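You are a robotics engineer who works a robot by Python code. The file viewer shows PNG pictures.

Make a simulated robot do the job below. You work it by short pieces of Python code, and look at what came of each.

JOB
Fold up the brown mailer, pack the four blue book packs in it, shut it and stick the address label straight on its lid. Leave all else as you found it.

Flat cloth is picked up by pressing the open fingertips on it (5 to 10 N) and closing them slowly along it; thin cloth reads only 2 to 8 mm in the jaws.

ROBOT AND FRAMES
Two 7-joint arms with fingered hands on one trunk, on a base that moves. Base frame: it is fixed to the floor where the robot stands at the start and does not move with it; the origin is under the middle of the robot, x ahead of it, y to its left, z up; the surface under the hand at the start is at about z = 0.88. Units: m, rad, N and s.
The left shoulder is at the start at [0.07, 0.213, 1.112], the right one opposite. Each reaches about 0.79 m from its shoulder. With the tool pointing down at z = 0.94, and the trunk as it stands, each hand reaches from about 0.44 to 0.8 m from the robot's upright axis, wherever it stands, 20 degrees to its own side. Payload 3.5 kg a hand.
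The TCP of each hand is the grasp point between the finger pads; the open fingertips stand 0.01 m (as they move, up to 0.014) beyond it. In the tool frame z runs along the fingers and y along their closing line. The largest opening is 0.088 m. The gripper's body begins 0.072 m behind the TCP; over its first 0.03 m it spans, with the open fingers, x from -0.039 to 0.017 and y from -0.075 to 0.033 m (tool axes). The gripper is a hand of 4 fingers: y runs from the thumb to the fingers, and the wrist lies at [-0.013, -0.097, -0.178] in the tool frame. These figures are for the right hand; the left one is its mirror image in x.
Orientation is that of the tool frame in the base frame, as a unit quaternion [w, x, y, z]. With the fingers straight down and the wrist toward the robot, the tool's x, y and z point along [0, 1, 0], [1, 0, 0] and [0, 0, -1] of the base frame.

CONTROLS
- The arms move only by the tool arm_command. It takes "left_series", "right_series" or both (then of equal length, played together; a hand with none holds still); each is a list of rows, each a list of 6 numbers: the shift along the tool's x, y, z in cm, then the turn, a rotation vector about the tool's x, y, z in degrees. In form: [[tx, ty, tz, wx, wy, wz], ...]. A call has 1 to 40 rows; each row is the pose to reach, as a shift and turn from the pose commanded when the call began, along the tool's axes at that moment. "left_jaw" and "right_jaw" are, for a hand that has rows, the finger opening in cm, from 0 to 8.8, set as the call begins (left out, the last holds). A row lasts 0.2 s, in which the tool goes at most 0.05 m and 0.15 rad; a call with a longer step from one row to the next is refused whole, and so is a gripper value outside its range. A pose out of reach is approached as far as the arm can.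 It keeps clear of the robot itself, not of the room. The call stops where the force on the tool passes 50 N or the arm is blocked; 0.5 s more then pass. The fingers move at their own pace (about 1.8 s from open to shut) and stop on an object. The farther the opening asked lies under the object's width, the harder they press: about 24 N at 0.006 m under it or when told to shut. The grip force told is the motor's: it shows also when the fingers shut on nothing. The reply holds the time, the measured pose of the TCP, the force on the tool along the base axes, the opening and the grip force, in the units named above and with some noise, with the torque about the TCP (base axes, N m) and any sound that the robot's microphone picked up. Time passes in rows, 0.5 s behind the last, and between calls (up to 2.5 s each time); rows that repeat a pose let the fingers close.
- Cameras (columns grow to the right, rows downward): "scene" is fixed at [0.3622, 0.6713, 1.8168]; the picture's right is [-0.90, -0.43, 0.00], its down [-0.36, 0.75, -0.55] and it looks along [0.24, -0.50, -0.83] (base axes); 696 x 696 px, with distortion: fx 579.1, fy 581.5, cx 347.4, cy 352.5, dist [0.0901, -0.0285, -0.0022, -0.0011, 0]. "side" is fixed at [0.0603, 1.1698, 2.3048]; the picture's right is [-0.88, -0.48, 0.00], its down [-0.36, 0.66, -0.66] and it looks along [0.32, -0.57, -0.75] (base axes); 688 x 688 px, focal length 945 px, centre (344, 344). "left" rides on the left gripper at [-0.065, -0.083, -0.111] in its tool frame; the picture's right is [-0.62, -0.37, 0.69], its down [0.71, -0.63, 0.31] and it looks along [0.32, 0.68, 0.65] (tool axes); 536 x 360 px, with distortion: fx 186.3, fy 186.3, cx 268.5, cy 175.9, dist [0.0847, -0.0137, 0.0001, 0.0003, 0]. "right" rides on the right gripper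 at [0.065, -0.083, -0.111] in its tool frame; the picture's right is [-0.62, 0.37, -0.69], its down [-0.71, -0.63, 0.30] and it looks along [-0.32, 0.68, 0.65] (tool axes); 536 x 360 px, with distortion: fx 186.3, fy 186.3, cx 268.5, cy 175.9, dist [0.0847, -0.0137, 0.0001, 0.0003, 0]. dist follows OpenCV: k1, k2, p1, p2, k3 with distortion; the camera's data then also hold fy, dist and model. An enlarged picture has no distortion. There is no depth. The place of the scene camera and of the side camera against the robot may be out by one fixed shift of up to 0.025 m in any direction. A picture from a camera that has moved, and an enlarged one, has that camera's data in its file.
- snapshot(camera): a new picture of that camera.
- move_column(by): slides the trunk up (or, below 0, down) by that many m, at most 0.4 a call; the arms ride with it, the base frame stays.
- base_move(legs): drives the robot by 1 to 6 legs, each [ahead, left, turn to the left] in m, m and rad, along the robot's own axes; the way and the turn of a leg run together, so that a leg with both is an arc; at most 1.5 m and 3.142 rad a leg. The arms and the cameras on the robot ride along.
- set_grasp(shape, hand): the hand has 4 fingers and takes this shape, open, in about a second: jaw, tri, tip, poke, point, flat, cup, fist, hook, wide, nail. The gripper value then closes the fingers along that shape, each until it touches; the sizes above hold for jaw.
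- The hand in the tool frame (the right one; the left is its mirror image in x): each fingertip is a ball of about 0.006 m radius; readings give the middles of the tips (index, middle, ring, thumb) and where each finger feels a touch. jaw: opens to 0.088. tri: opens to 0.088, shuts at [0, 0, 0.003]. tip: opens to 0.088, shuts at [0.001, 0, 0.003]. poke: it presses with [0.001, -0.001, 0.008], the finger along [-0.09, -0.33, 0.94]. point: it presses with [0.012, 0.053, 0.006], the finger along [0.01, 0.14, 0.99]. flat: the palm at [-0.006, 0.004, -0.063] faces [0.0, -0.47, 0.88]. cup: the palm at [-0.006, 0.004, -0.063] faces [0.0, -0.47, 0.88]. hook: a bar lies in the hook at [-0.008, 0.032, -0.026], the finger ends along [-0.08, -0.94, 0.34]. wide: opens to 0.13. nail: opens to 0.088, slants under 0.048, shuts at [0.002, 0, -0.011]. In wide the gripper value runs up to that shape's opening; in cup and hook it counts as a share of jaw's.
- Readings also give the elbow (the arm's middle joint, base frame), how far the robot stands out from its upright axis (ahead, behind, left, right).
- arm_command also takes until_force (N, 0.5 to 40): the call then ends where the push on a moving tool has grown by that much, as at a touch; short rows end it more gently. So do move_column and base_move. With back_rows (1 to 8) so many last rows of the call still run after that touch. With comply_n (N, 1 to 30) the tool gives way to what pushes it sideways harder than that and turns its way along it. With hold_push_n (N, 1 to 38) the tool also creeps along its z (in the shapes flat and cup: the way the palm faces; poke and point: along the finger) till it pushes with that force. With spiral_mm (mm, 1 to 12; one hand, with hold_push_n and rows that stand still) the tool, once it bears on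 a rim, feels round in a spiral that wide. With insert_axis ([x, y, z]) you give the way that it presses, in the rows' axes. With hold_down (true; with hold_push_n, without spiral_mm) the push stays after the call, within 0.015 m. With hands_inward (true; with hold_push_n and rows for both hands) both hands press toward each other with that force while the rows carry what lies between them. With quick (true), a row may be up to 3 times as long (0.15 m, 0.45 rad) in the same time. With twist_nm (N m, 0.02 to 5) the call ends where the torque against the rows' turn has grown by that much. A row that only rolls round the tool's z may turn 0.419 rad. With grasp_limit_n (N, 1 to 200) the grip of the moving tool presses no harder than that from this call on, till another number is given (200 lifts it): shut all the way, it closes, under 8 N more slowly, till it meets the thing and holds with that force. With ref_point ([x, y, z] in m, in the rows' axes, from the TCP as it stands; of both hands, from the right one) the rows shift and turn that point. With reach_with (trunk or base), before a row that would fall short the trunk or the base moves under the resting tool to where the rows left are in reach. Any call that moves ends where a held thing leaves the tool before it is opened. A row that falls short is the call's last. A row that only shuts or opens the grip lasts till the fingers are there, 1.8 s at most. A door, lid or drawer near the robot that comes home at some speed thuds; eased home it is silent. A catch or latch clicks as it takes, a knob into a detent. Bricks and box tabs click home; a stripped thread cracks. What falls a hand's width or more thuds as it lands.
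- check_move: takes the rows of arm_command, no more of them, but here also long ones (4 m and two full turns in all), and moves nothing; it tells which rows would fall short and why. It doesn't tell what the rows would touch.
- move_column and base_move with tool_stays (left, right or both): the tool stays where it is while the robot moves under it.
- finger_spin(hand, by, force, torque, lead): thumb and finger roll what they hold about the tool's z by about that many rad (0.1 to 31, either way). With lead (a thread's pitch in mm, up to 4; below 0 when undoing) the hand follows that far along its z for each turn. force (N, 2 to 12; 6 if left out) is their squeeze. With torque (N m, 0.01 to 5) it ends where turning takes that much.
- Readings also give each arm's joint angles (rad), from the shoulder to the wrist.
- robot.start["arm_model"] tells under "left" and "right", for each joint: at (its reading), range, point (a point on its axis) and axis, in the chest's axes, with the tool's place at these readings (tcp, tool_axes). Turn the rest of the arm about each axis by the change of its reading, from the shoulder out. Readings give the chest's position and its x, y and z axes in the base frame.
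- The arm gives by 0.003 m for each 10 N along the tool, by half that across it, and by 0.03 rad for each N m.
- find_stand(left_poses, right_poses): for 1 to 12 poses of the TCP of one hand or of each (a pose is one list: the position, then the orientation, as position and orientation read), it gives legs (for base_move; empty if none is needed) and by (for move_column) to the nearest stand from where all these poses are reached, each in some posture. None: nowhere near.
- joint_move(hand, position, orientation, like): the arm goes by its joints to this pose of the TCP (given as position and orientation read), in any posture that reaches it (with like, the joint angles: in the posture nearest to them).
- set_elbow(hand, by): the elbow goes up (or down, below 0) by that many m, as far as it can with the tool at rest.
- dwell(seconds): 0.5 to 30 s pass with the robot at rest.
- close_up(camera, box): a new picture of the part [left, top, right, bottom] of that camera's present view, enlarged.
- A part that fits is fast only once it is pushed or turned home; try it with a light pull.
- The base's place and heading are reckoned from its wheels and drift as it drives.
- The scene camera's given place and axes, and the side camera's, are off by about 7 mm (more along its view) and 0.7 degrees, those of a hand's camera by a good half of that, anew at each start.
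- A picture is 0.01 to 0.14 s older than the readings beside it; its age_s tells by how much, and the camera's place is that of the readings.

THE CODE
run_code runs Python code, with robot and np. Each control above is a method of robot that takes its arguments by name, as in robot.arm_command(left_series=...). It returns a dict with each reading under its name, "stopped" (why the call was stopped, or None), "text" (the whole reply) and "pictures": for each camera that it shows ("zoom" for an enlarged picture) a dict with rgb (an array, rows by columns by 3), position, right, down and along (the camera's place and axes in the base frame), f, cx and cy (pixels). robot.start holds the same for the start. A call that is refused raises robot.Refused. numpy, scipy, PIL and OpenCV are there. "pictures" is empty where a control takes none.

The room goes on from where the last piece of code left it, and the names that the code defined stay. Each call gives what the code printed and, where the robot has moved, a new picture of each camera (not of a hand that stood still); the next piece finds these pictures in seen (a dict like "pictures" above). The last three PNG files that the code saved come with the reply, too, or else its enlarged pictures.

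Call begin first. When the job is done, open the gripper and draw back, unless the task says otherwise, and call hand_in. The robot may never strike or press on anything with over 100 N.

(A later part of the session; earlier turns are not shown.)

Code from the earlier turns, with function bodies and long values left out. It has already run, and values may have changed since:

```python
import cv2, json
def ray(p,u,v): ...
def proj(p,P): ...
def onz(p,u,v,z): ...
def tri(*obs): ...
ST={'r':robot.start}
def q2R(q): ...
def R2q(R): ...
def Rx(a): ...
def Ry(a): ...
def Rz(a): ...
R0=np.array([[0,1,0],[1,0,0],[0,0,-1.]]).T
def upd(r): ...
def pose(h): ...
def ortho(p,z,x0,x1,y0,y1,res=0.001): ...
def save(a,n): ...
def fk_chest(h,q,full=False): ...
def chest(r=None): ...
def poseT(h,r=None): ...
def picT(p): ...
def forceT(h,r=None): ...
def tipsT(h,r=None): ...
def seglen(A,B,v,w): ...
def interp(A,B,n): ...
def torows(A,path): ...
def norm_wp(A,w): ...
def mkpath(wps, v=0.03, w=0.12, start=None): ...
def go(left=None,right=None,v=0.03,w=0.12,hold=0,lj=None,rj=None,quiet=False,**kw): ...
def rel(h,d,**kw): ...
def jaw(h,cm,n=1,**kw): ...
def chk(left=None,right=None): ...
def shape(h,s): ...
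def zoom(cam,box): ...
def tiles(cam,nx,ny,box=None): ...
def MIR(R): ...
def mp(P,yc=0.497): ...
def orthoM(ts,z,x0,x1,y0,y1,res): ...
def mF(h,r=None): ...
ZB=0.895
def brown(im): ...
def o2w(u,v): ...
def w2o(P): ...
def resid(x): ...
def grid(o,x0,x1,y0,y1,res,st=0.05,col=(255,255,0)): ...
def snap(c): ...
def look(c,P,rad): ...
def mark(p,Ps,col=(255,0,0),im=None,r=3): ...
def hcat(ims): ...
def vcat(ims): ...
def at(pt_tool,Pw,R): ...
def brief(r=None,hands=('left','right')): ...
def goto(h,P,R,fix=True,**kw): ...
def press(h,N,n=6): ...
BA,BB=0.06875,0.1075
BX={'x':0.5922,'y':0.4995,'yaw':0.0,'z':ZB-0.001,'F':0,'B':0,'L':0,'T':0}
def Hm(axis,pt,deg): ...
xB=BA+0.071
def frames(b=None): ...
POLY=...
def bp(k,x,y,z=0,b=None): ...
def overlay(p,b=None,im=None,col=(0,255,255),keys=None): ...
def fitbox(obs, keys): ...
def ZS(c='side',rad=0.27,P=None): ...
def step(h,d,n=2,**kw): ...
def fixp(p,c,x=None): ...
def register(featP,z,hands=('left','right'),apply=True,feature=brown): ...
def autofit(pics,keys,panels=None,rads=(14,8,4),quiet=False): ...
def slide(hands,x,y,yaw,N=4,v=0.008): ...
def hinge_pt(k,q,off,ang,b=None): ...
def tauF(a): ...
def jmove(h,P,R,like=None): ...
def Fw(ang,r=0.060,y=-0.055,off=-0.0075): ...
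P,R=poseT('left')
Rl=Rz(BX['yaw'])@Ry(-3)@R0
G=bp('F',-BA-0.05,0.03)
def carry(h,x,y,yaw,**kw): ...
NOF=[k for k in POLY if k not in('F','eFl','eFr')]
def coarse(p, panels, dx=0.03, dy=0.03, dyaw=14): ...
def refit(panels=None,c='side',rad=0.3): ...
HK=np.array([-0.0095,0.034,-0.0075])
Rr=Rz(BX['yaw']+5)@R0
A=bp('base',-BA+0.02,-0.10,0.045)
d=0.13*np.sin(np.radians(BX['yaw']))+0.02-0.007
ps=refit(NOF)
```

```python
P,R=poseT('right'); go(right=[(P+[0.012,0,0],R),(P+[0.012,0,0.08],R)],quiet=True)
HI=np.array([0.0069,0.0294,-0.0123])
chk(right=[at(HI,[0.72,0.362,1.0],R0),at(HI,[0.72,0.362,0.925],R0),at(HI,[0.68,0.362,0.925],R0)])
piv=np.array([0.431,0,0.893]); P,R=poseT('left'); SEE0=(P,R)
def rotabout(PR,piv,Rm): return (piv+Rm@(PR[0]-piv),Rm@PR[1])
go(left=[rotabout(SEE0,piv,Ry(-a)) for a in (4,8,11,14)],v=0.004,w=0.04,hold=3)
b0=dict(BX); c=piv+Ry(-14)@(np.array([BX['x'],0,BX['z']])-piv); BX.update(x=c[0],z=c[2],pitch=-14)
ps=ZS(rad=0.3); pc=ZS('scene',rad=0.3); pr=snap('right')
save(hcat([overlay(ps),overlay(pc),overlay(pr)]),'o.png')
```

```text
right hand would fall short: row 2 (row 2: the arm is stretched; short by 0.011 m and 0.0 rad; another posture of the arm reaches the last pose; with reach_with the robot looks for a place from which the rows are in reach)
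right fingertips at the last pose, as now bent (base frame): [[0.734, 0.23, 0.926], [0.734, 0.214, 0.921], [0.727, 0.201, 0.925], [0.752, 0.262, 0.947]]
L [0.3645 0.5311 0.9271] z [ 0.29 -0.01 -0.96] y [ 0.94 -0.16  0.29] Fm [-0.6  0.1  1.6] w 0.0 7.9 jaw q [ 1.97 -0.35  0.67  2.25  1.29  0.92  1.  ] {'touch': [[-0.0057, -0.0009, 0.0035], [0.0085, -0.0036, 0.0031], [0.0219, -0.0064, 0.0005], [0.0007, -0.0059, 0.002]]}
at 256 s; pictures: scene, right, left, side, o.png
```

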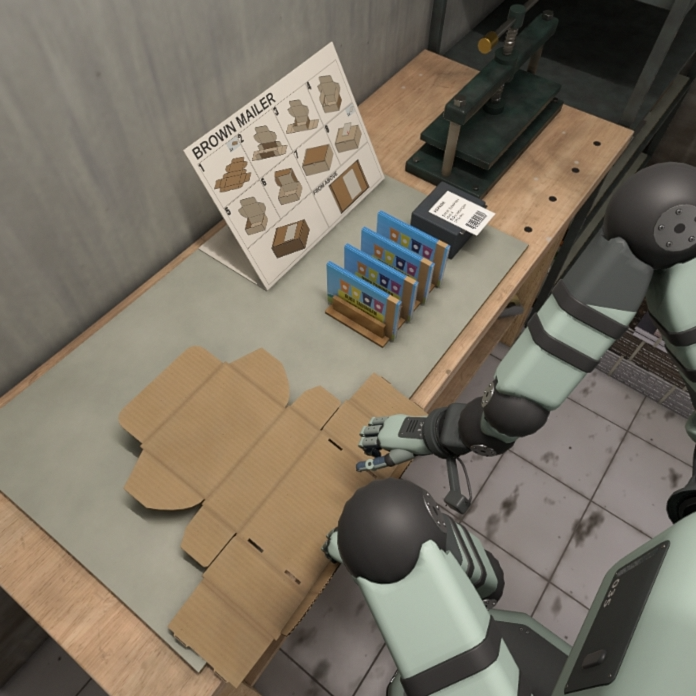

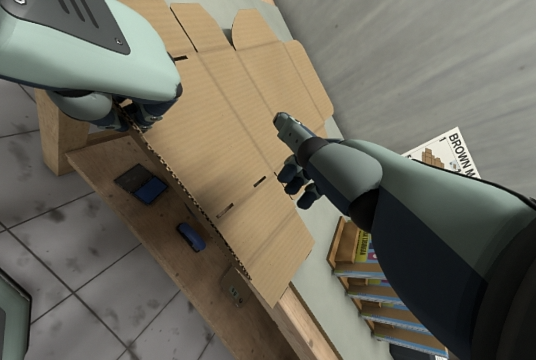

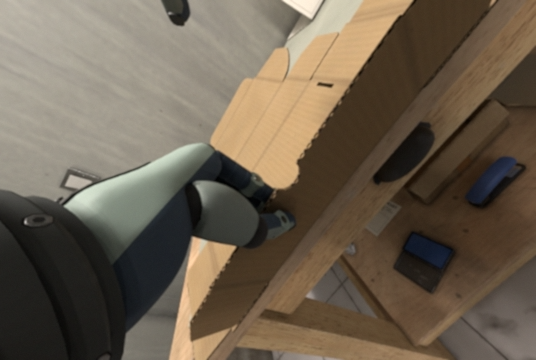

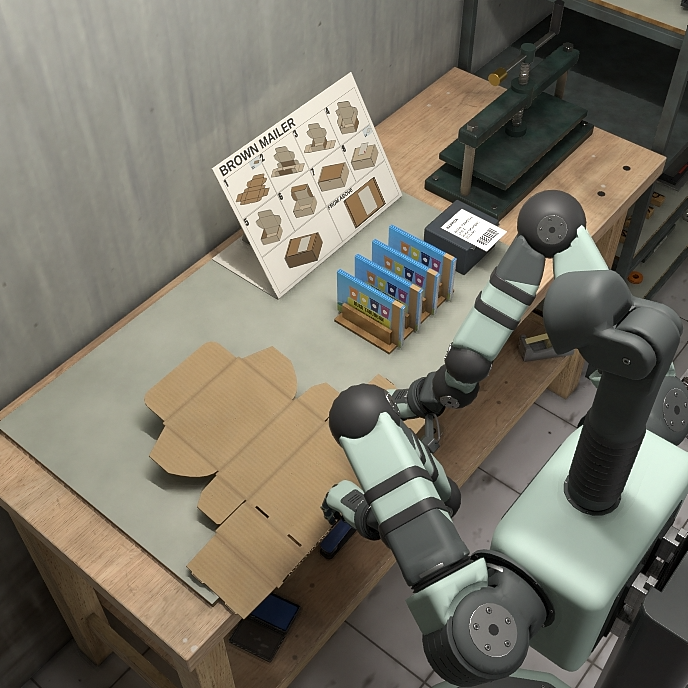

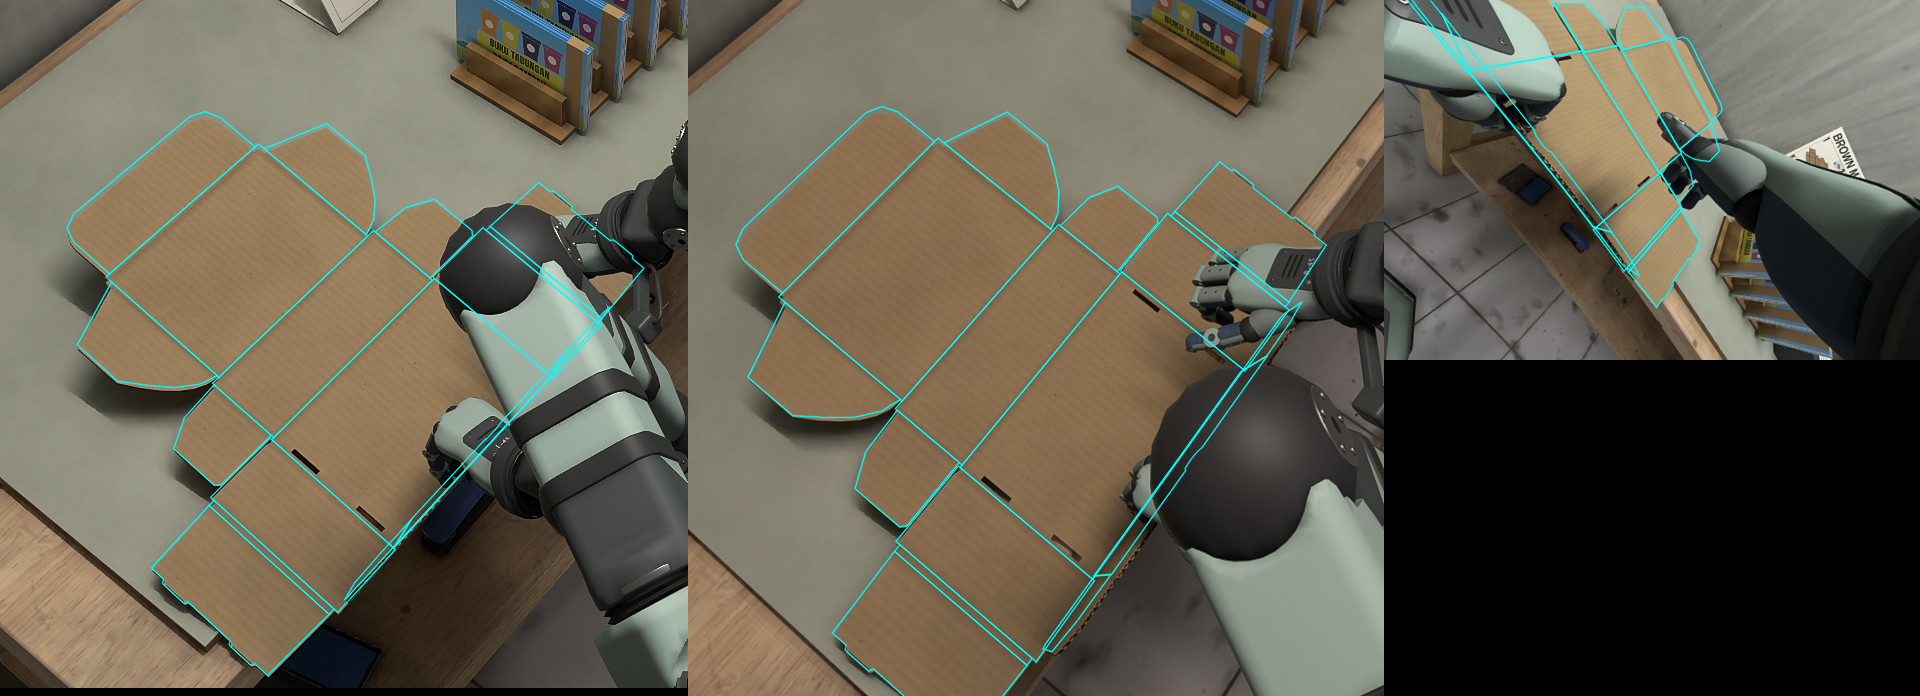

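```python
BX['F']=80
autofit([ps,pc],['x','y','yaw','z','B'],panels=NOF,rads=(6,4))
E=bp('Dr',0.252,-0.141); print('edge',E)
Rr=Ry(-2)@R0
tipT=E+[-0.011,0,-0.018]
w=[at(HI,E+[-0.1,0,0.07],Rr),at(HI,E+[0.016,0,0.04],Rr),at(HI,[E[0]+0.016,E[1],tipT[2]],Rr),at(HI,tipT,Rr)]
r=chk(right=w)
if 'every row' in r['text']:
    go(right=w[:2]); goto('right',*w[1]); go(right=w[2:3],v=0.01,hold=1); go(right=w[3:],v=0.005,hold=2)
    T=tipsT('right'); print(T)
    a=look('side',E,0.07); b=look('scene',E,0.07); c=look('right',E,0.07)
    save(hcat([overlay(x,im=mark(x,T)) for x in (a,b,c)]),'o.png')
```

```text
{'x': 0.4449, 'y': 0.5026, 'yaw': 0.7339, 'z': 0.898, 'B': -1.9514} n 736 mad 0.45
edge [0.6926 0.3648 0.9529]
every row is in reach
right fingertips at the last pose, as now bent (base frame): [[0.736, 0.232, 0.936], [0.737, 0.217, 0.931], [0.729, 0.203, 0.935], [0.754, 0.265, 0.957]]
R [0.6803 0.3566 0.9811] z [ 0.03  0.   -1.  ] y [1.   0.   0.03] F [-0.2  0.3 -1. ] w 0.0401 0.1 hook q [ 1.79 -0.01  0.45  0.75  0.43 -0.29 -0.33] 
R [0.6798 0.3577 0.9775] z [ 0.03 -0.   -1.  ] y [ 1.   -0.    0.03] F [ 0.3 -0.1 -0.3] w 0.0401 0.1 hook q [ 1.8  -0.01  0.45  0.76  0.43 -0.28 -0.32] 
R [0.6802 0.3563 0.9228] z [ 0.04  0.   -1.  ] y [1.   0.01 0.04] F [0.3 0.2 0.8] w 0.0401 0.0 hook q [ 1.64 -0.03  0.42  0.64  0.37 -0.25 -0.33] 
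R [0.6528 0.3585 0.921 ] z [ 0.03  0.01 -1.  ] y [ 1.   -0.    0.03] Fm [0.7 0.2 0.2] w 0.0401 0.1 hook q [ 1.76  0.03  0.46  0.94  0.39 -0.09 -0.28] 
[[0.68   0.364  0.9367]
 [0.6833 0.3502 0.9306]
 [0.6782 0.3342 0.935 ]
 [0.6924 0.3989 0.9576]]
at 264 s; pictures: scene, right, side, o.png
```

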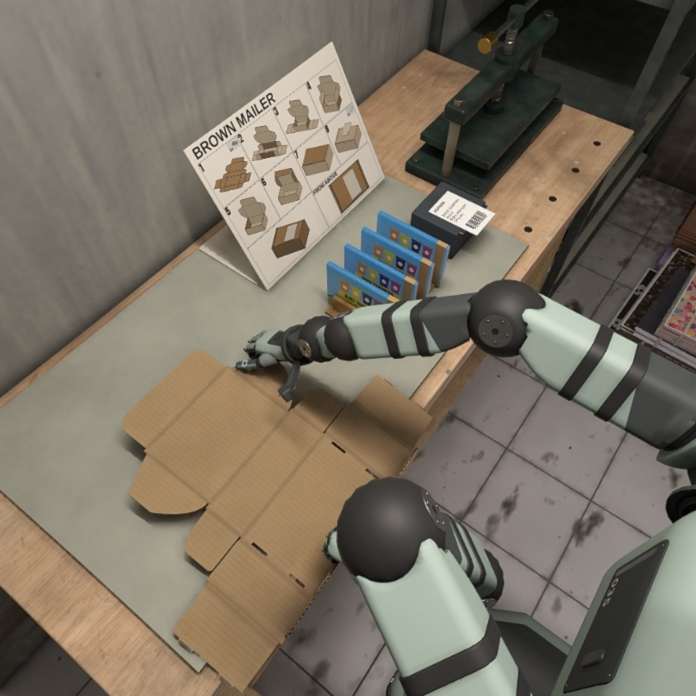

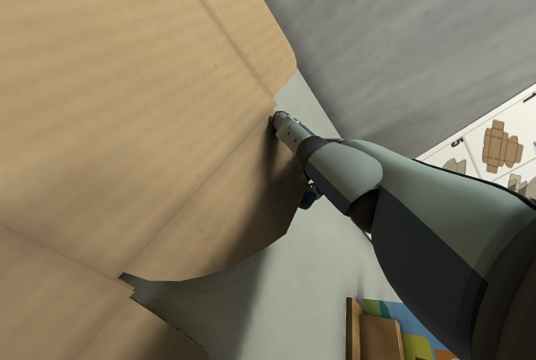

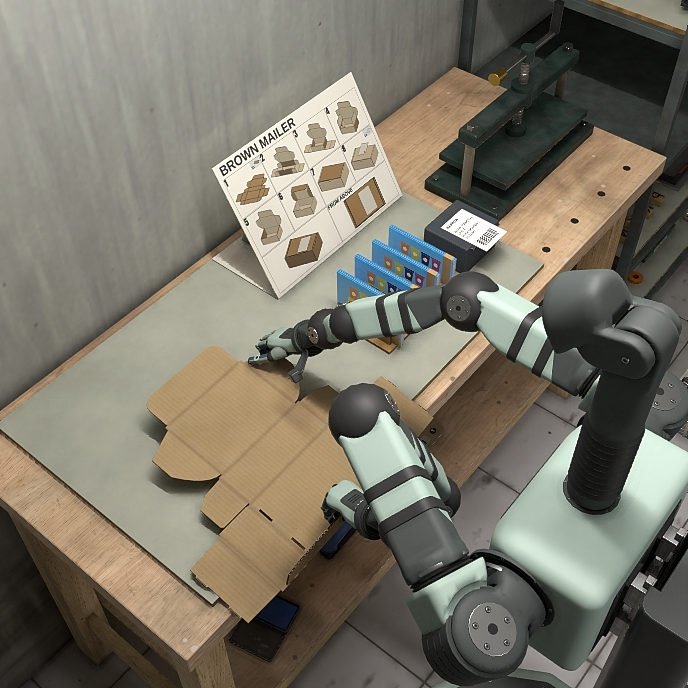

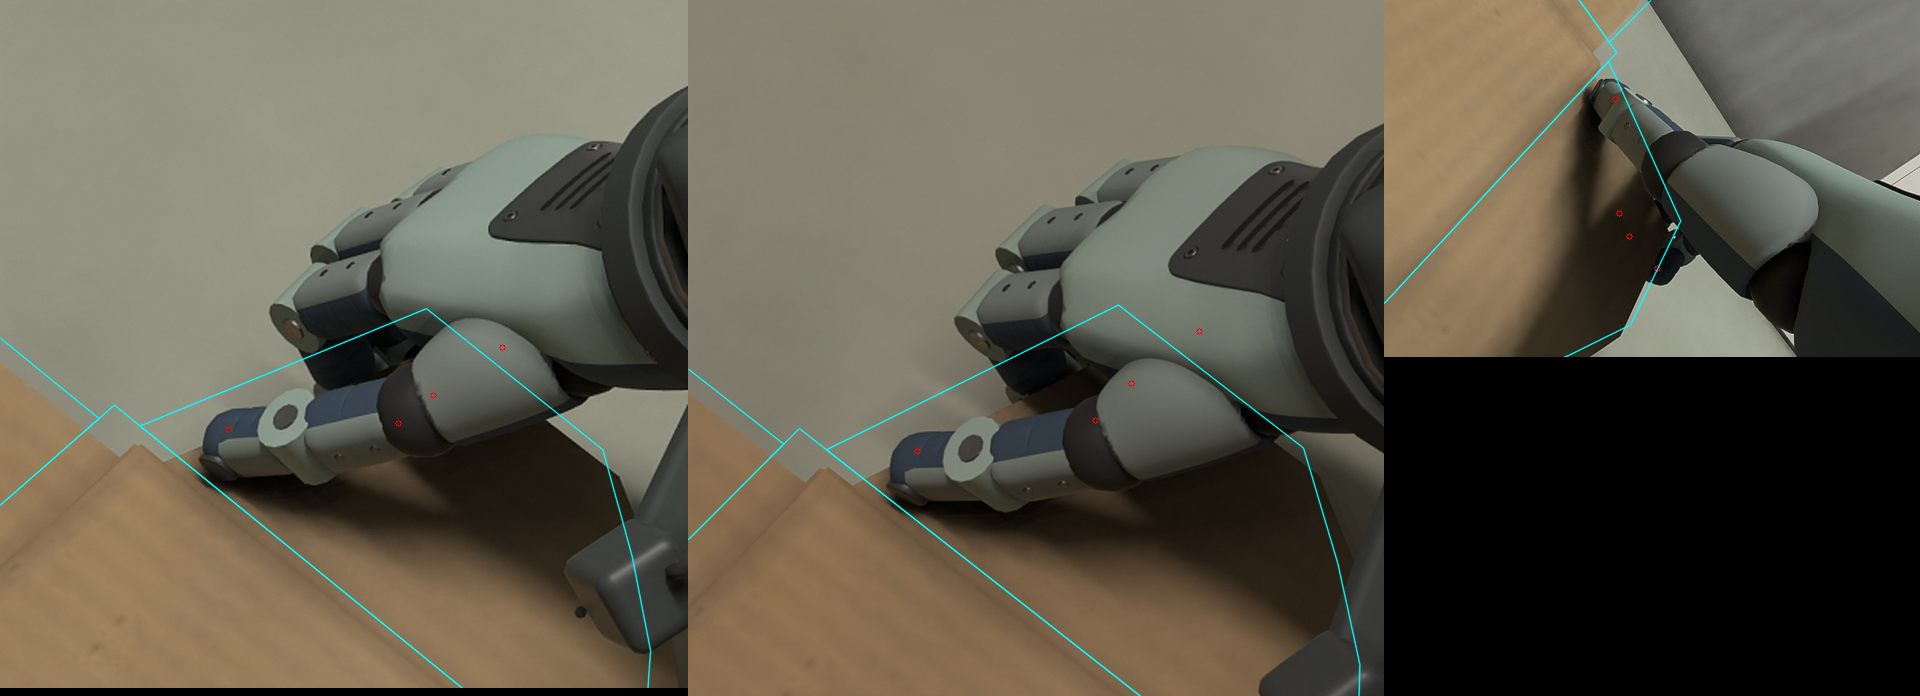

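```python
rel('right',[0,0,0.008],v=0.004,hold=2)
jaw('left',4,n=3,grasp_limit_n=200)
P,R=poseT('left'); go(left=[(P+[0.005,0,0.06],R),([0.47,0.56,1.03],Rz(-50)@R0),([0.474,0.535,0.96],Rz(-85)@R0)],lj=5)
ps=ZS(rad=0.3); BX.update(pitch=-12,z=0.897); autofit([ps],['x','y','yaw','pitch'],panels=NOF,rads=(14,8,4))
save(overlay(ps),'o.png')
```

```text
R [0.6529 0.3591 0.9277] z [ 0.03  0.01 -1.  ] y [ 1.   -0.    0.03] Fm [-0.2  0.1  0.1] w 0.0401 0.1 hook q [ 1.78  0.03  0.46  0.95  0.39 -0.1  -0.28] 
L [0.366  0.5313 0.9285] z [ 0.29 -0.01 -0.96] y [ 0.94 -0.16  0.29] Fm [-0.1 -0.1  0.1] w 0.0394 0.0 jaw q [ 1.97 -0.35  0.66  2.25  1.3   0.92  1.  ] 
L [0.4725 0.5348 0.9604] z [ 0. -0. -1.] y [ 0.09 -1.    0.  ] F [ 0.5  0.5 -0.3] w 0.0498 0.1 jaw q [ 1.96  0.33  0.66  1.51  0.09 -0.51 -1.56] 
{'x': 0.4353, 'y': 0.5037, 'yaw': 1.2088, 'pitch': -14.5695} n 432 mad 0.7
at 271 s; pictures: scene, right, left, side, o.png
```

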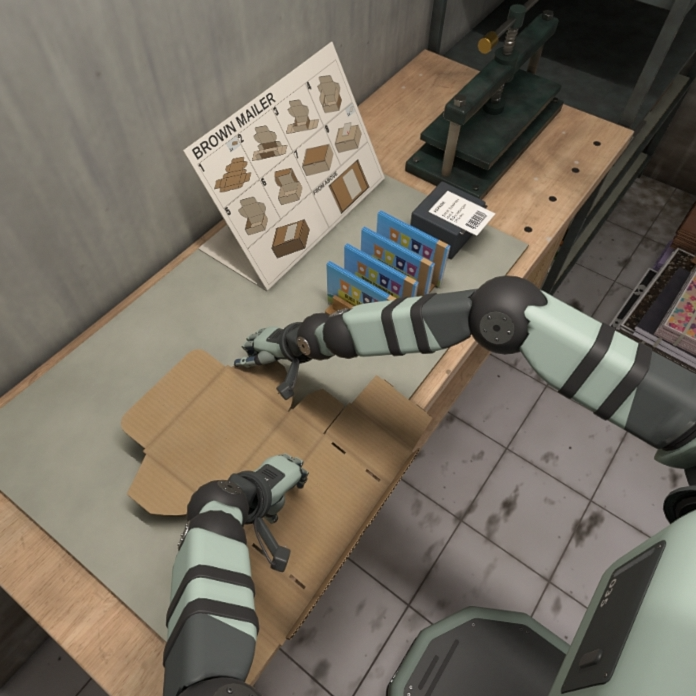

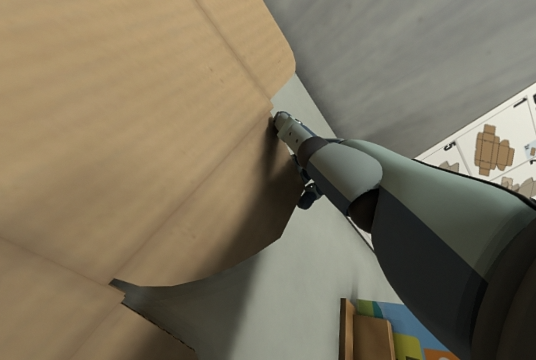

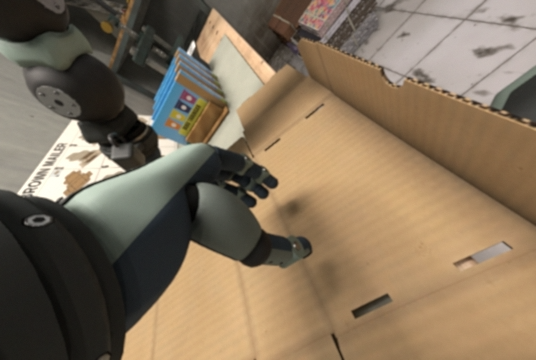

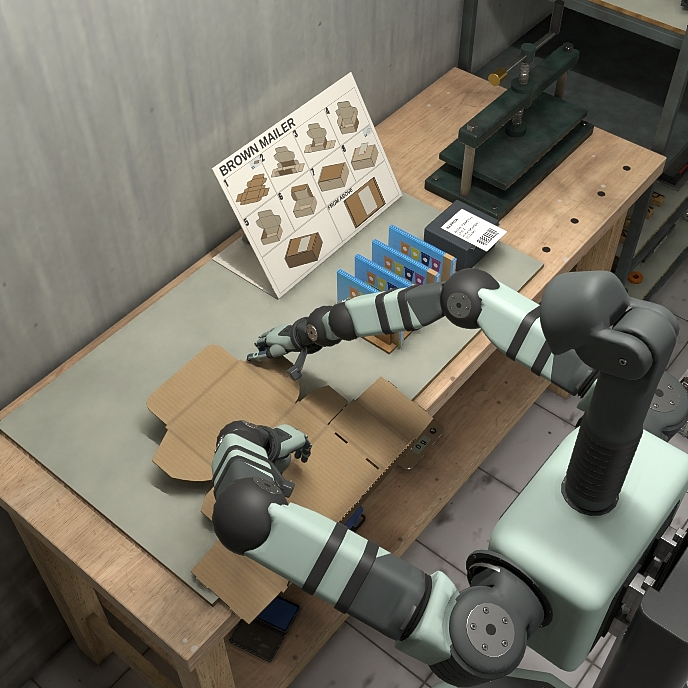

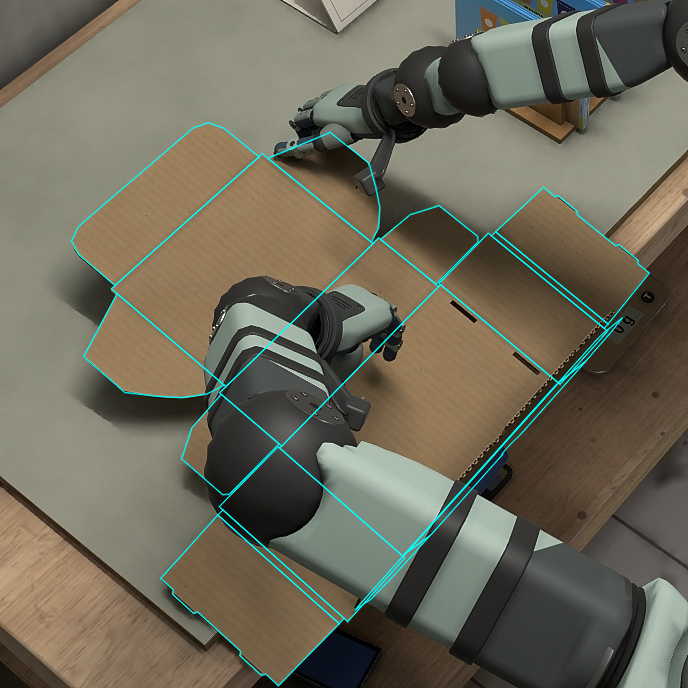

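```python
Rl=poseT('left')[1]
go(left=[([0.474,0.535,0.93],Rl)],v=0.01,quiet=True)
go(left=[([0.474,0.535,0.895],Rl)],v=0.0015,until_force=2)
step('right',[-0.010,0,-0.004],n=3)
print(tipsT('right'))
E=bp('Dr',0.252,-0.141)
a=look('scene',E,0.07); c=look('right',E,0.07)
ps=ZS(rad=0.3); autofit([ps],['x','y','yaw','pitch','B'],panels=NOF,rads=(8,4))
save(hcat([overlay(x,im=mark(x,tipsT('right'))) for x in (ps,a,c)]),'o.png')
```

```text
L [0.4742 0.535  0.9151] z [ 0. -0. -1.] y [ 0.09 -1.    0.  ] F [-0.3  0.3  1. ] w 0.0506 0.1 jaw q [ 1.85  0.3   0.63  1.44  0.04 -0.47 -1.59] {'touch': [None, [0.0139, 0.0316, 0.0102], None, None]}
  > stopped in row 13 (left hand): the force on the tool changed by as much as was asked; the commanded pose now lies on the row's line, as far along as the tool got
R [0.6428 0.3593 0.9236] z [ 0.03  0.01 -1.  ] y [ 1.   -0.    0.03] Fm [ 0.4 -0.4 -0.6] w 0.0401 0.0 hook q [ 1.81  0.05  0.46  1.03  0.39 -0.04 -0.26] {'touch': [[0.0101, 0.0364, -0.0232], None, None, None]}
[[0.6704 0.3661 0.9385]
 [0.6732 0.351  0.9332]
 [0.6682 0.335  0.9376]
 [0.6824 0.4005 0.9603]]
{'x': 0.43, 'y': 0.5064, 'yaw': 0.0903, 'pitch': -6.9759, 'B': 7.0454} n 373 mad 0.51
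at 277 s; pictures: scene, right, left, side, o.png
```

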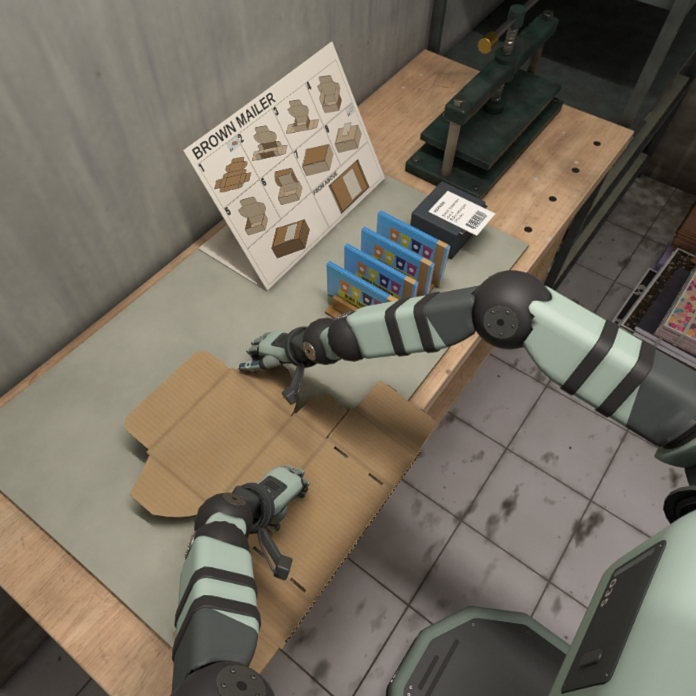

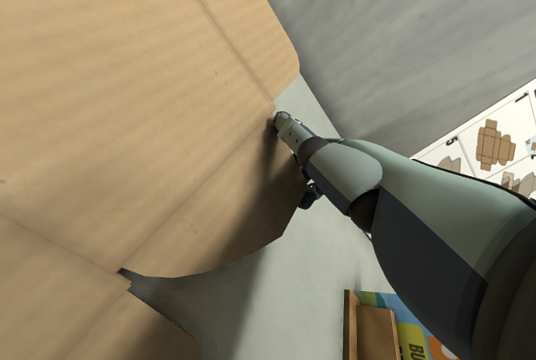

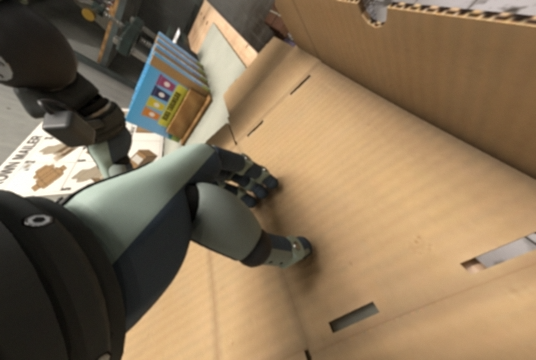

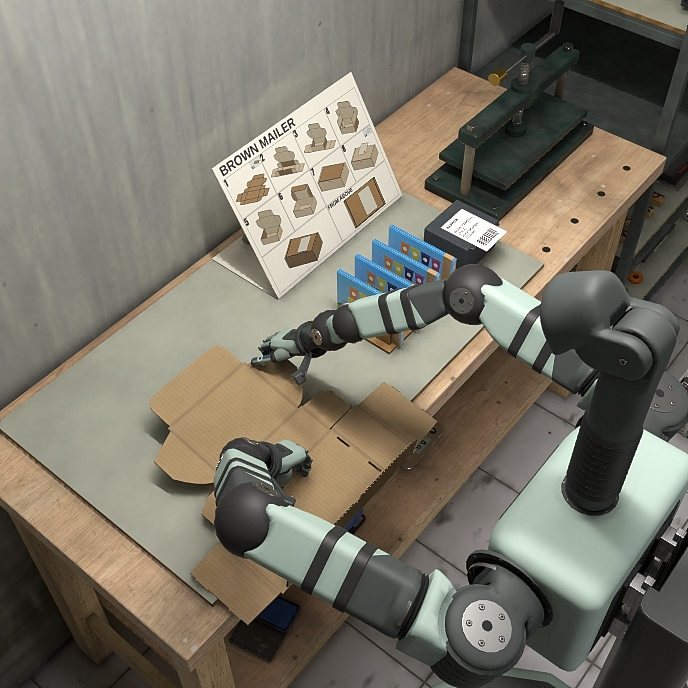

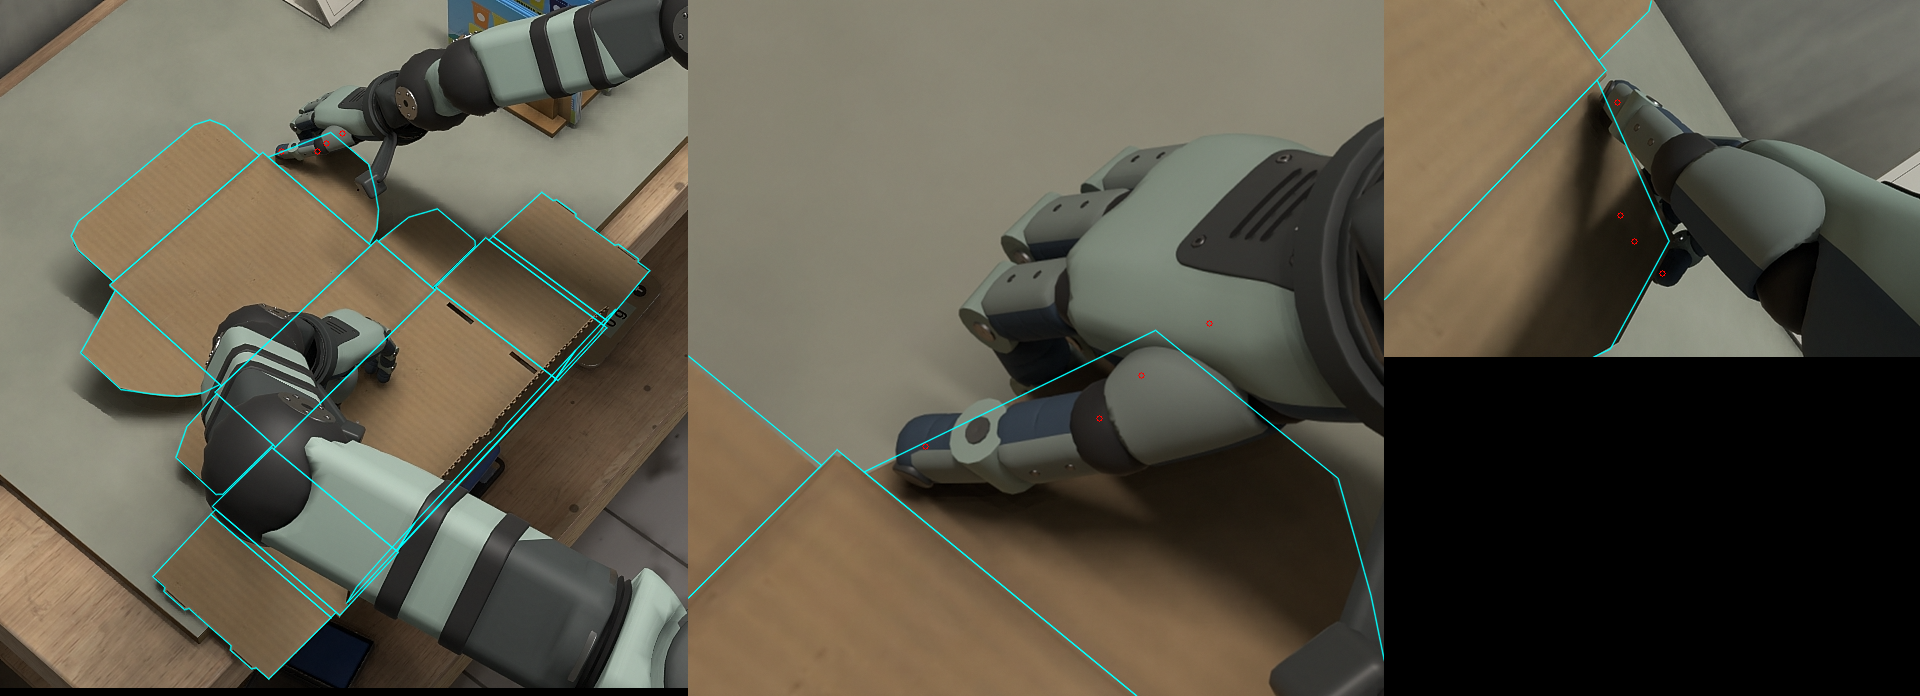

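```python
step('left',[-0.010,0,0.002],n=2)
P,R=poseT('left')
go(left=[([P[0],P[1],0.895],R)],v=0.0015,until_force=9)
press('left',24,n=8); brief(None,('right',))
BX.update(pitch=0,z=ZB-0.001,B=14,L=3)
ps=ZS(rad=0.3); pc=ZS('scene',rad=0.3); autofit([ps,pc],['x','y','yaw','B','L'],panels=NOF,rads=(12,8,4))
E=bp('Dr',0.252,-0.141); print(E,tipsT('right')[0]); c=look('right',E,0.07)
save(hcat([overlay(x,im=mark(x,tipsT('right'))) for x in (ps,pc,c)]),'o.png')
```

```text
L [0.4653 0.5344 0.9171] z [ 0. -0. -1.] y [ 0.09 -1.    0.  ] Fm [ 0.3 -0.1  0. ] w 0.0498 0.0 jaw q [ 1.87  0.31  0.63  1.5   0.04 -0.44 -1.59] 
L [0.4659 0.5346 0.9062] z [ 0.01 -0.01 -1.  ] y [ 0.09 -1.    0.01] F [-0.4  0.7  4.2] w 0.0504 0.1 jaw q [ 1.84  0.3   0.62  1.48  0.02 -0.43 -1.6 ] {'touch': [None, [0.0095, 0.0316, 0.01], None, None]}
  > stopped in row 13 (left hand): the force on the tool changed by as much as was asked; the commanded pose now lies on the row's line, as far along as the tool got
L [0.4663 0.532  0.9035] z [ 0.01 -0.   -1.  ] y [ 0.09 -1.    0.  ] Fm [-1.7  2.4 21. ] w 0.0507 5.4 jaw q [ 1.83  0.29  0.62  1.45  0.02 -0.44 -1.6 ] {'touch': [[-0.0094, 0.0319, 0.0099], [0.0058, 0.0296, 0.0107], None, [-0.0045, -0.0382, 0.0096]]}
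R [0.6412 0.3597 0.9239] z [ 0.04  0.01 -1.  ] y [ 1.   -0.    0.04] Fm [ 0.6 -0.2 -1. ] w 0.0401 0.0 hook q [ 1.8   0.05  0.46  1.02  0.39 -0.05 -0.27] {'touch': [[0.0079, 0.0332, -0.021], None, None, None]}
{'x': 0.4292, 'y': 0.5064, 'yaw': 0.0983, 'B': 12.9747, 'L': 4.8738} n 721 mad 0.68
[0.6742 0.3658 0.9443] [0.6683 0.3657 0.939 ]
at 283 s; pictures: scene, left, side, o.png
```

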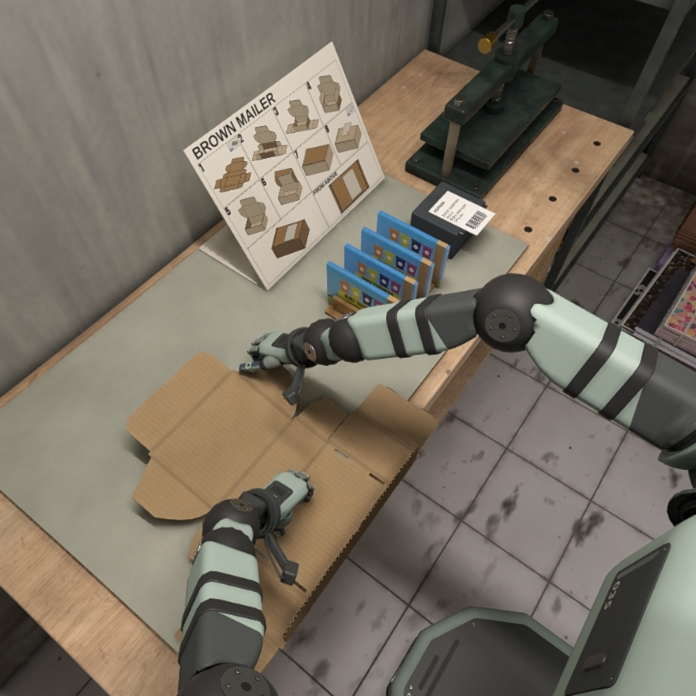

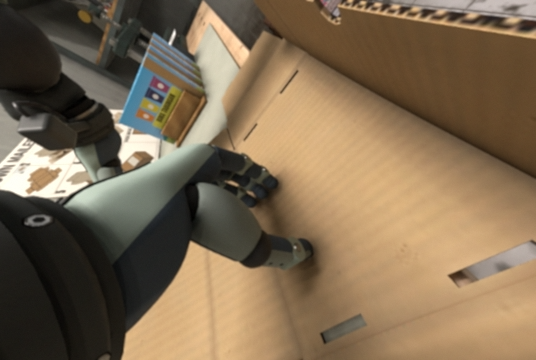

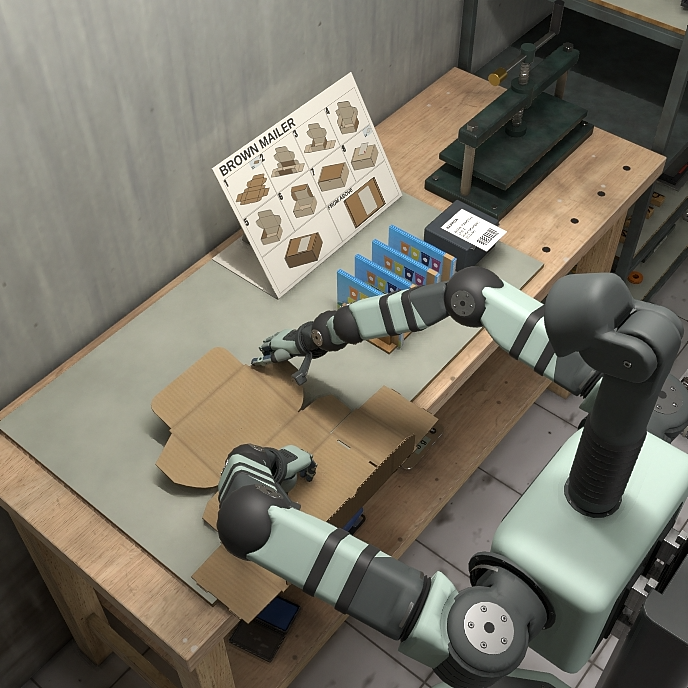

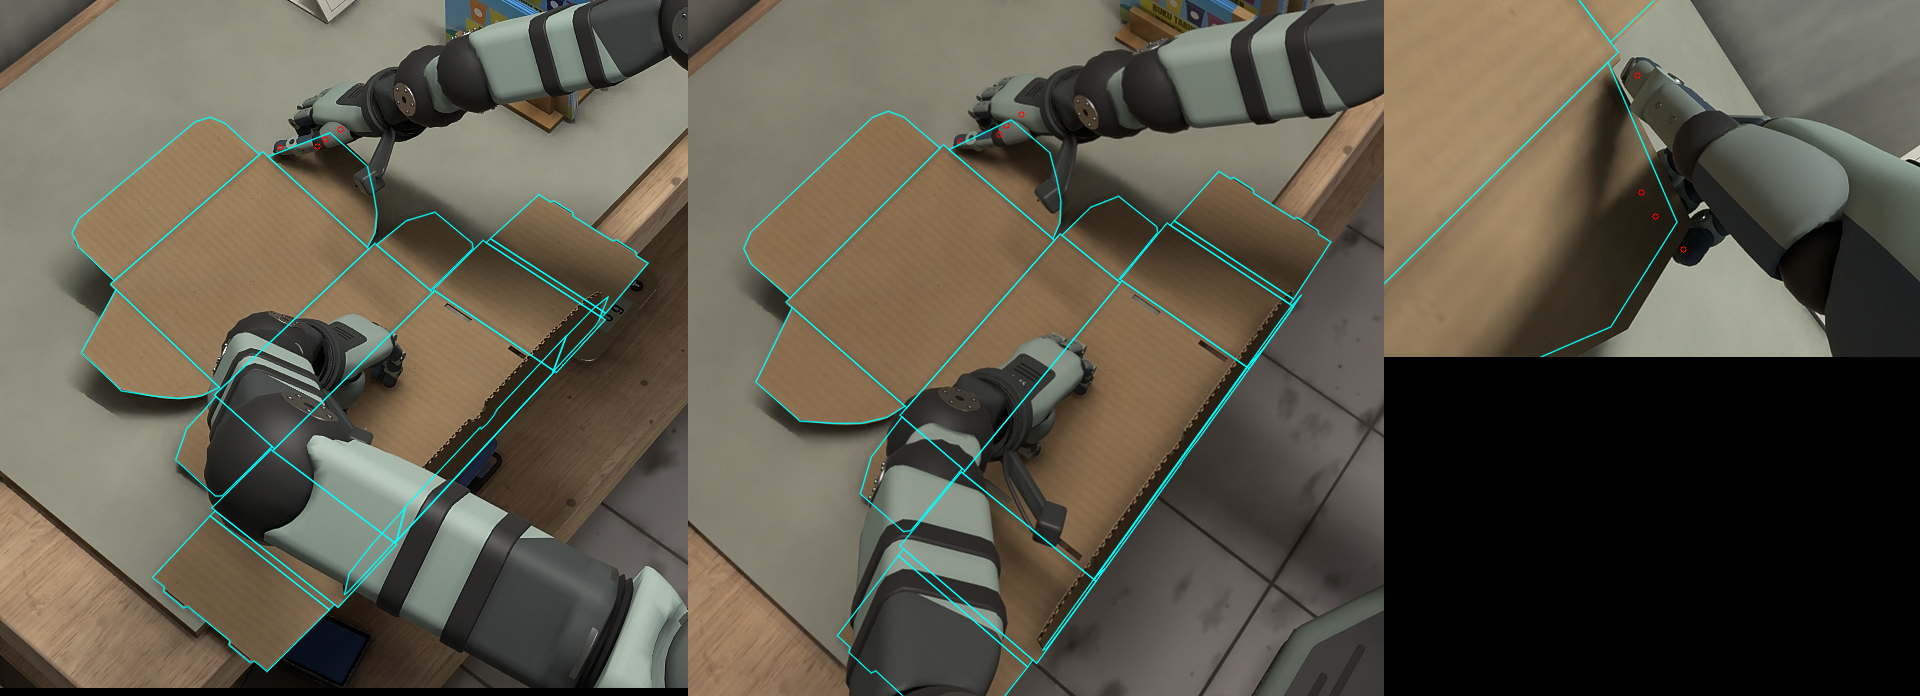

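```python
HC=np.array([0.008,0.033,-0.021]); P0,Rh0=poseT('right'); C0=P0+Rh0@HC
pv=bp('base',BA,0); pv[1]=C0[1]
a0=np.degrees(np.arctan2(C0[2]-pv[2],C0[0]-pv[0])); r0=np.linalg.norm(C0-pv); print(a0,r0)
def Bw(a):
    r=r0-np.interp(a,[a0,35],[0,0.002]); R=Rz(-np.interp(a,[a0,50],[0,8]))@Ry(-0.6*(a-a0))@Rh0
    return at(HC,pv+r*np.array([np.cos(np.radians(a)),0,np.sin(np.radians(a))]),R)
for a in (28,40,52,64,74):
    r=go(right=[Bw(x) for x in (a-6,a)],v=0.01,hold=3)
    F=mF('right'); t=(F[0]*np.sin(np.radians(a))-F[2]*np.cos(np.radians(a))); print('  a',a,'tau',round(t*r0,3),'rad',round(F[0]*np.cos(np.radians(a))+F[2]*np.sin(np.radians(a)),1),forceT('left').round(1))
    if r['stopped'] or t<0.4 or np.linalg.norm(F)>6: break
BX.update(B=a-6,L=10,Dr=8)
ps=ZS(rad=0.3); pc=ZS('scene',rad=0.3)
save(hcat([overlay(x) for x in (ps,pc)]),'o.png')
```

```text
16.54320411952972 0.18309694056427325
R [0.6312 0.3604 0.9534] z [ 0.16 -0.   -0.99] y [ 0.99 -0.05  0.16] Fm [ 0.3 -0.  -1.5] w 0.0401 0.1 hook q [ 1.92  0.08  0.48  1.25  0.43  0.18 -0.18] {'touch': [[0.0076, 0.0303, -0.0192], None, None, None]}
  a 28 tau 0.272 rad -0.4 [-2.4  1.7 24.4]
R [0.6103 0.3616 0.9813] z [ 0.28 -0.02 -0.96] y [ 0.96 -0.1   0.28] Fm [ 1.7 -0.9 -0.9] w 0.0401 0.1 hook q [ 2.02  0.1   0.51  1.49  0.53  0.4  -0.04] {'touch': [[0.0081, 0.0265, -0.0182], None, None, None]}
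  a 40 tau 0.327 rad 0.7 [-0.1  2.  23.6]
R [0.5861 0.363  1.0031] z [ 0.39 -0.05 -0.92] y [ 0.91 -0.13  0.39] Fm [ 1.4 -1.3 -0.8] w 0.0401 0.1 hook q [2.08 0.08 0.54 1.67 0.68 0.62 0.13] {'touch': [[0.0076, 0.0254, -0.017], None, None, None]}
  a 52 tau 0.296 rad 0.2 [-0.7  0.7 23.9]
R [0.5583 0.3611 1.022 ] z [ 0.51 -0.06 -0.86] y [ 0.85 -0.12  0.51] Fm [ 1.1 -0.5 -0.9] w 0.0401 0.1 hook q [2.12 0.07 0.56 1.85 0.85 0.84 0.33] {'touch': [[0.0081, 0.0247, -0.0169], None, None, None]}
  a 64 tau 0.258 rad -0.3 [-1.8  1.  23.8]
R [0.5337 0.3633 1.0321] z [ 0.59 -0.08 -0.8 ] y [ 0.79 -0.12  0.6 ] Fm [ 1.3 -0.9 -0.9] w 0.0401 0.0 hook q [2.08 0.02 0.62 1.95 1.19 0.98 0.66] {'touch': [[0.0074, 0.0253, -0.0172], None, None, [0.0452, 0.0421, -0.0283]]}
  a 74 tau 0.275 rad -0.5 [-0.8  1.2 23.9]
at 291 s; pictures: scene, right, side, o.png
```

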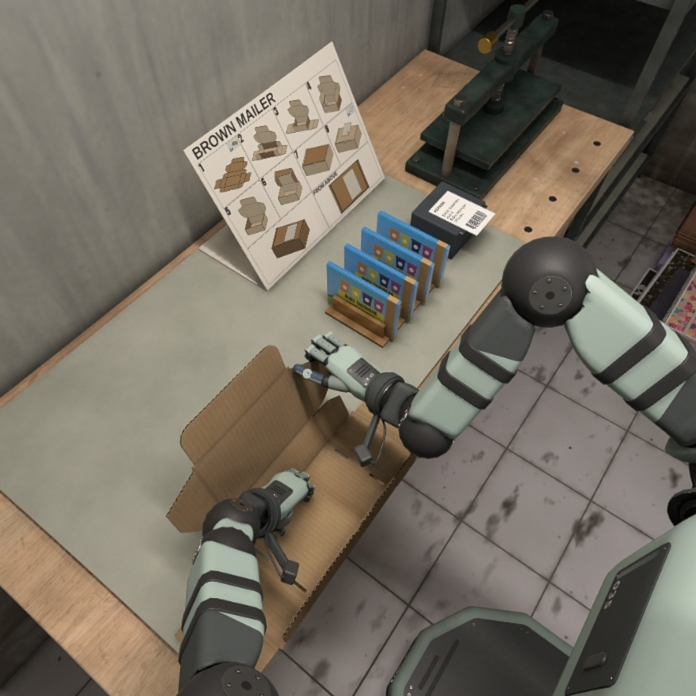

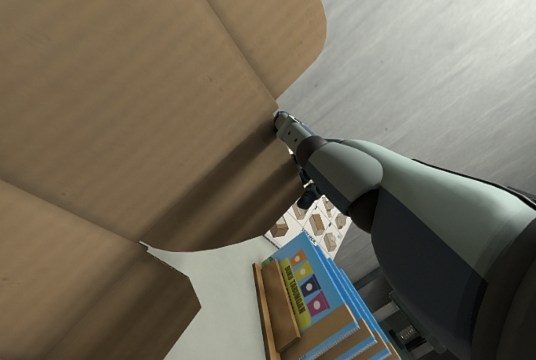

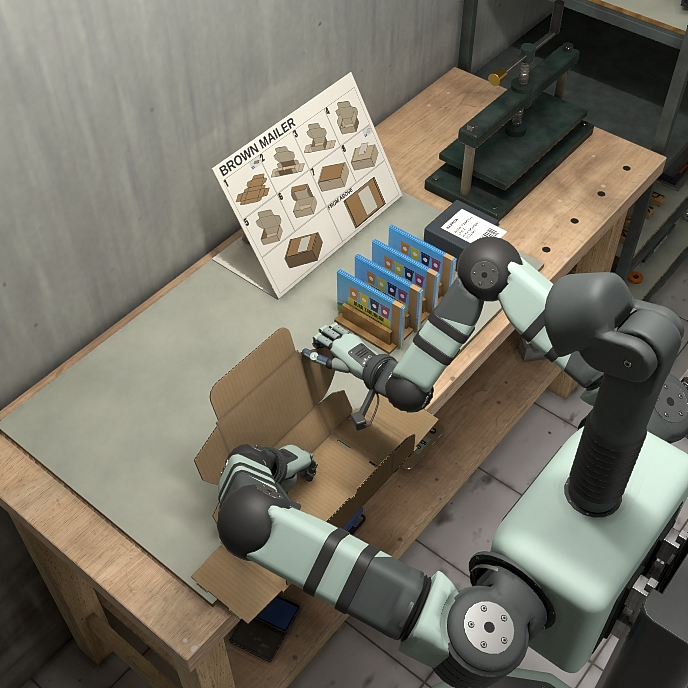

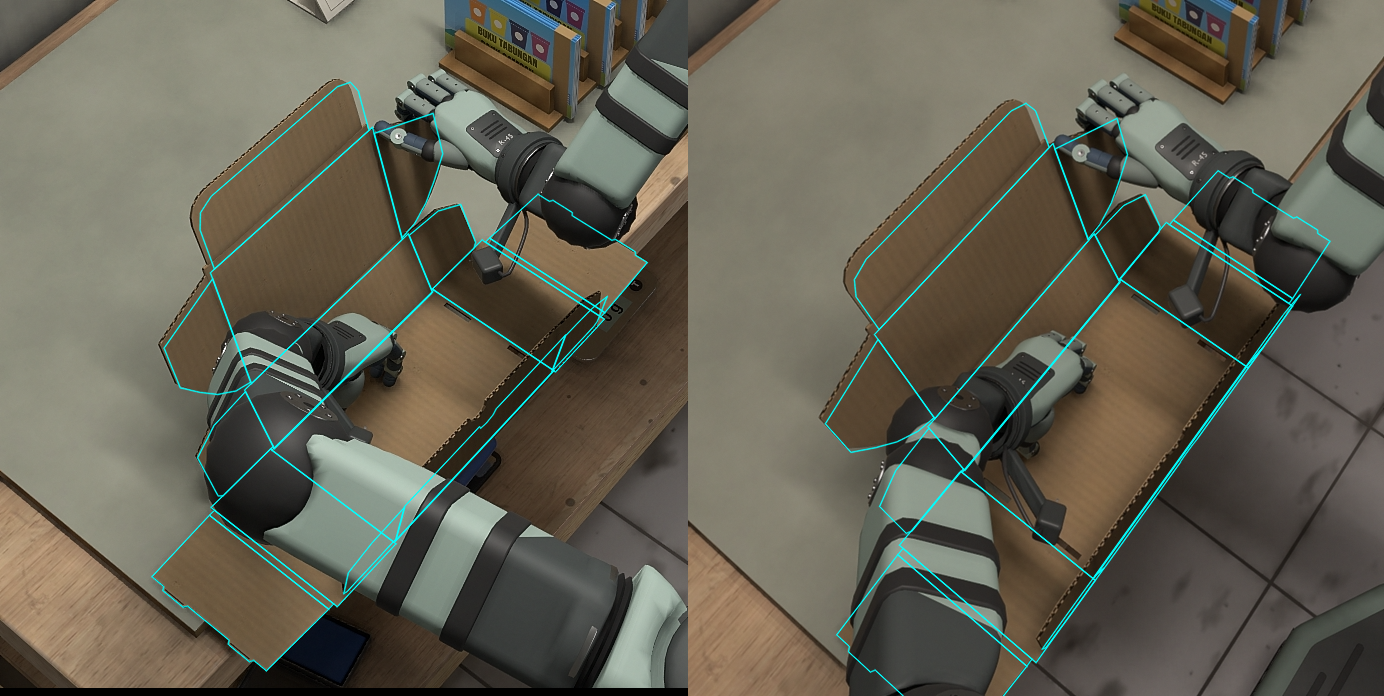

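```python
go(right=[Bw(x) for x in (66,58,50,42,34,28)],v=0.012,hold=2)
P,R=poseT('right')
go(right=[(P+[0.008,-0.045,-0.004],R),(P+[0.0,-0.09,0.05],R),([0.52,0.24,1.06],Rz(5)@R0)],v=0.015)
BX.update(B=36,L=1,Dr=0,F=87)
ps=ZS(rad=0.3); pc=ZS('scene',rad=0.3); autofit([ps,pc],['x','y','yaw','B','L'],panels=NOF,rads=(20,12,8,4))
save(hcat([overlay(x) for x in (ps,pc)]),'o.png')
```

```text
R [0.6296 0.3604 0.9551] z [ 0.16 -0.   -0.99] y [ 0.99 -0.05  0.16] Fm [ 0.   0.1 -0.1] w 0.0399 0.1 hook q [ 1.92  0.09  0.49  1.27  0.44  0.18 -0.18] 
R [0.5184 0.2416 1.0606] z [-0.   -0.01 -1.  ] y [ 1.    0.08 -0.  ] F [-0.3 -0.1  0.9] w 0.0399 0.0 hook q [ 2.48  0.48  0.3   1.82  0.37 -0.02 -0.46] 
{'x': 0.4293, 'y': 0.5069, 'yaw': 0.0373, 'B': 31.2813, 'L': -4.2558} n 757 mad 0.47
at 299 s; pictures: scene, right, side, o.png
```

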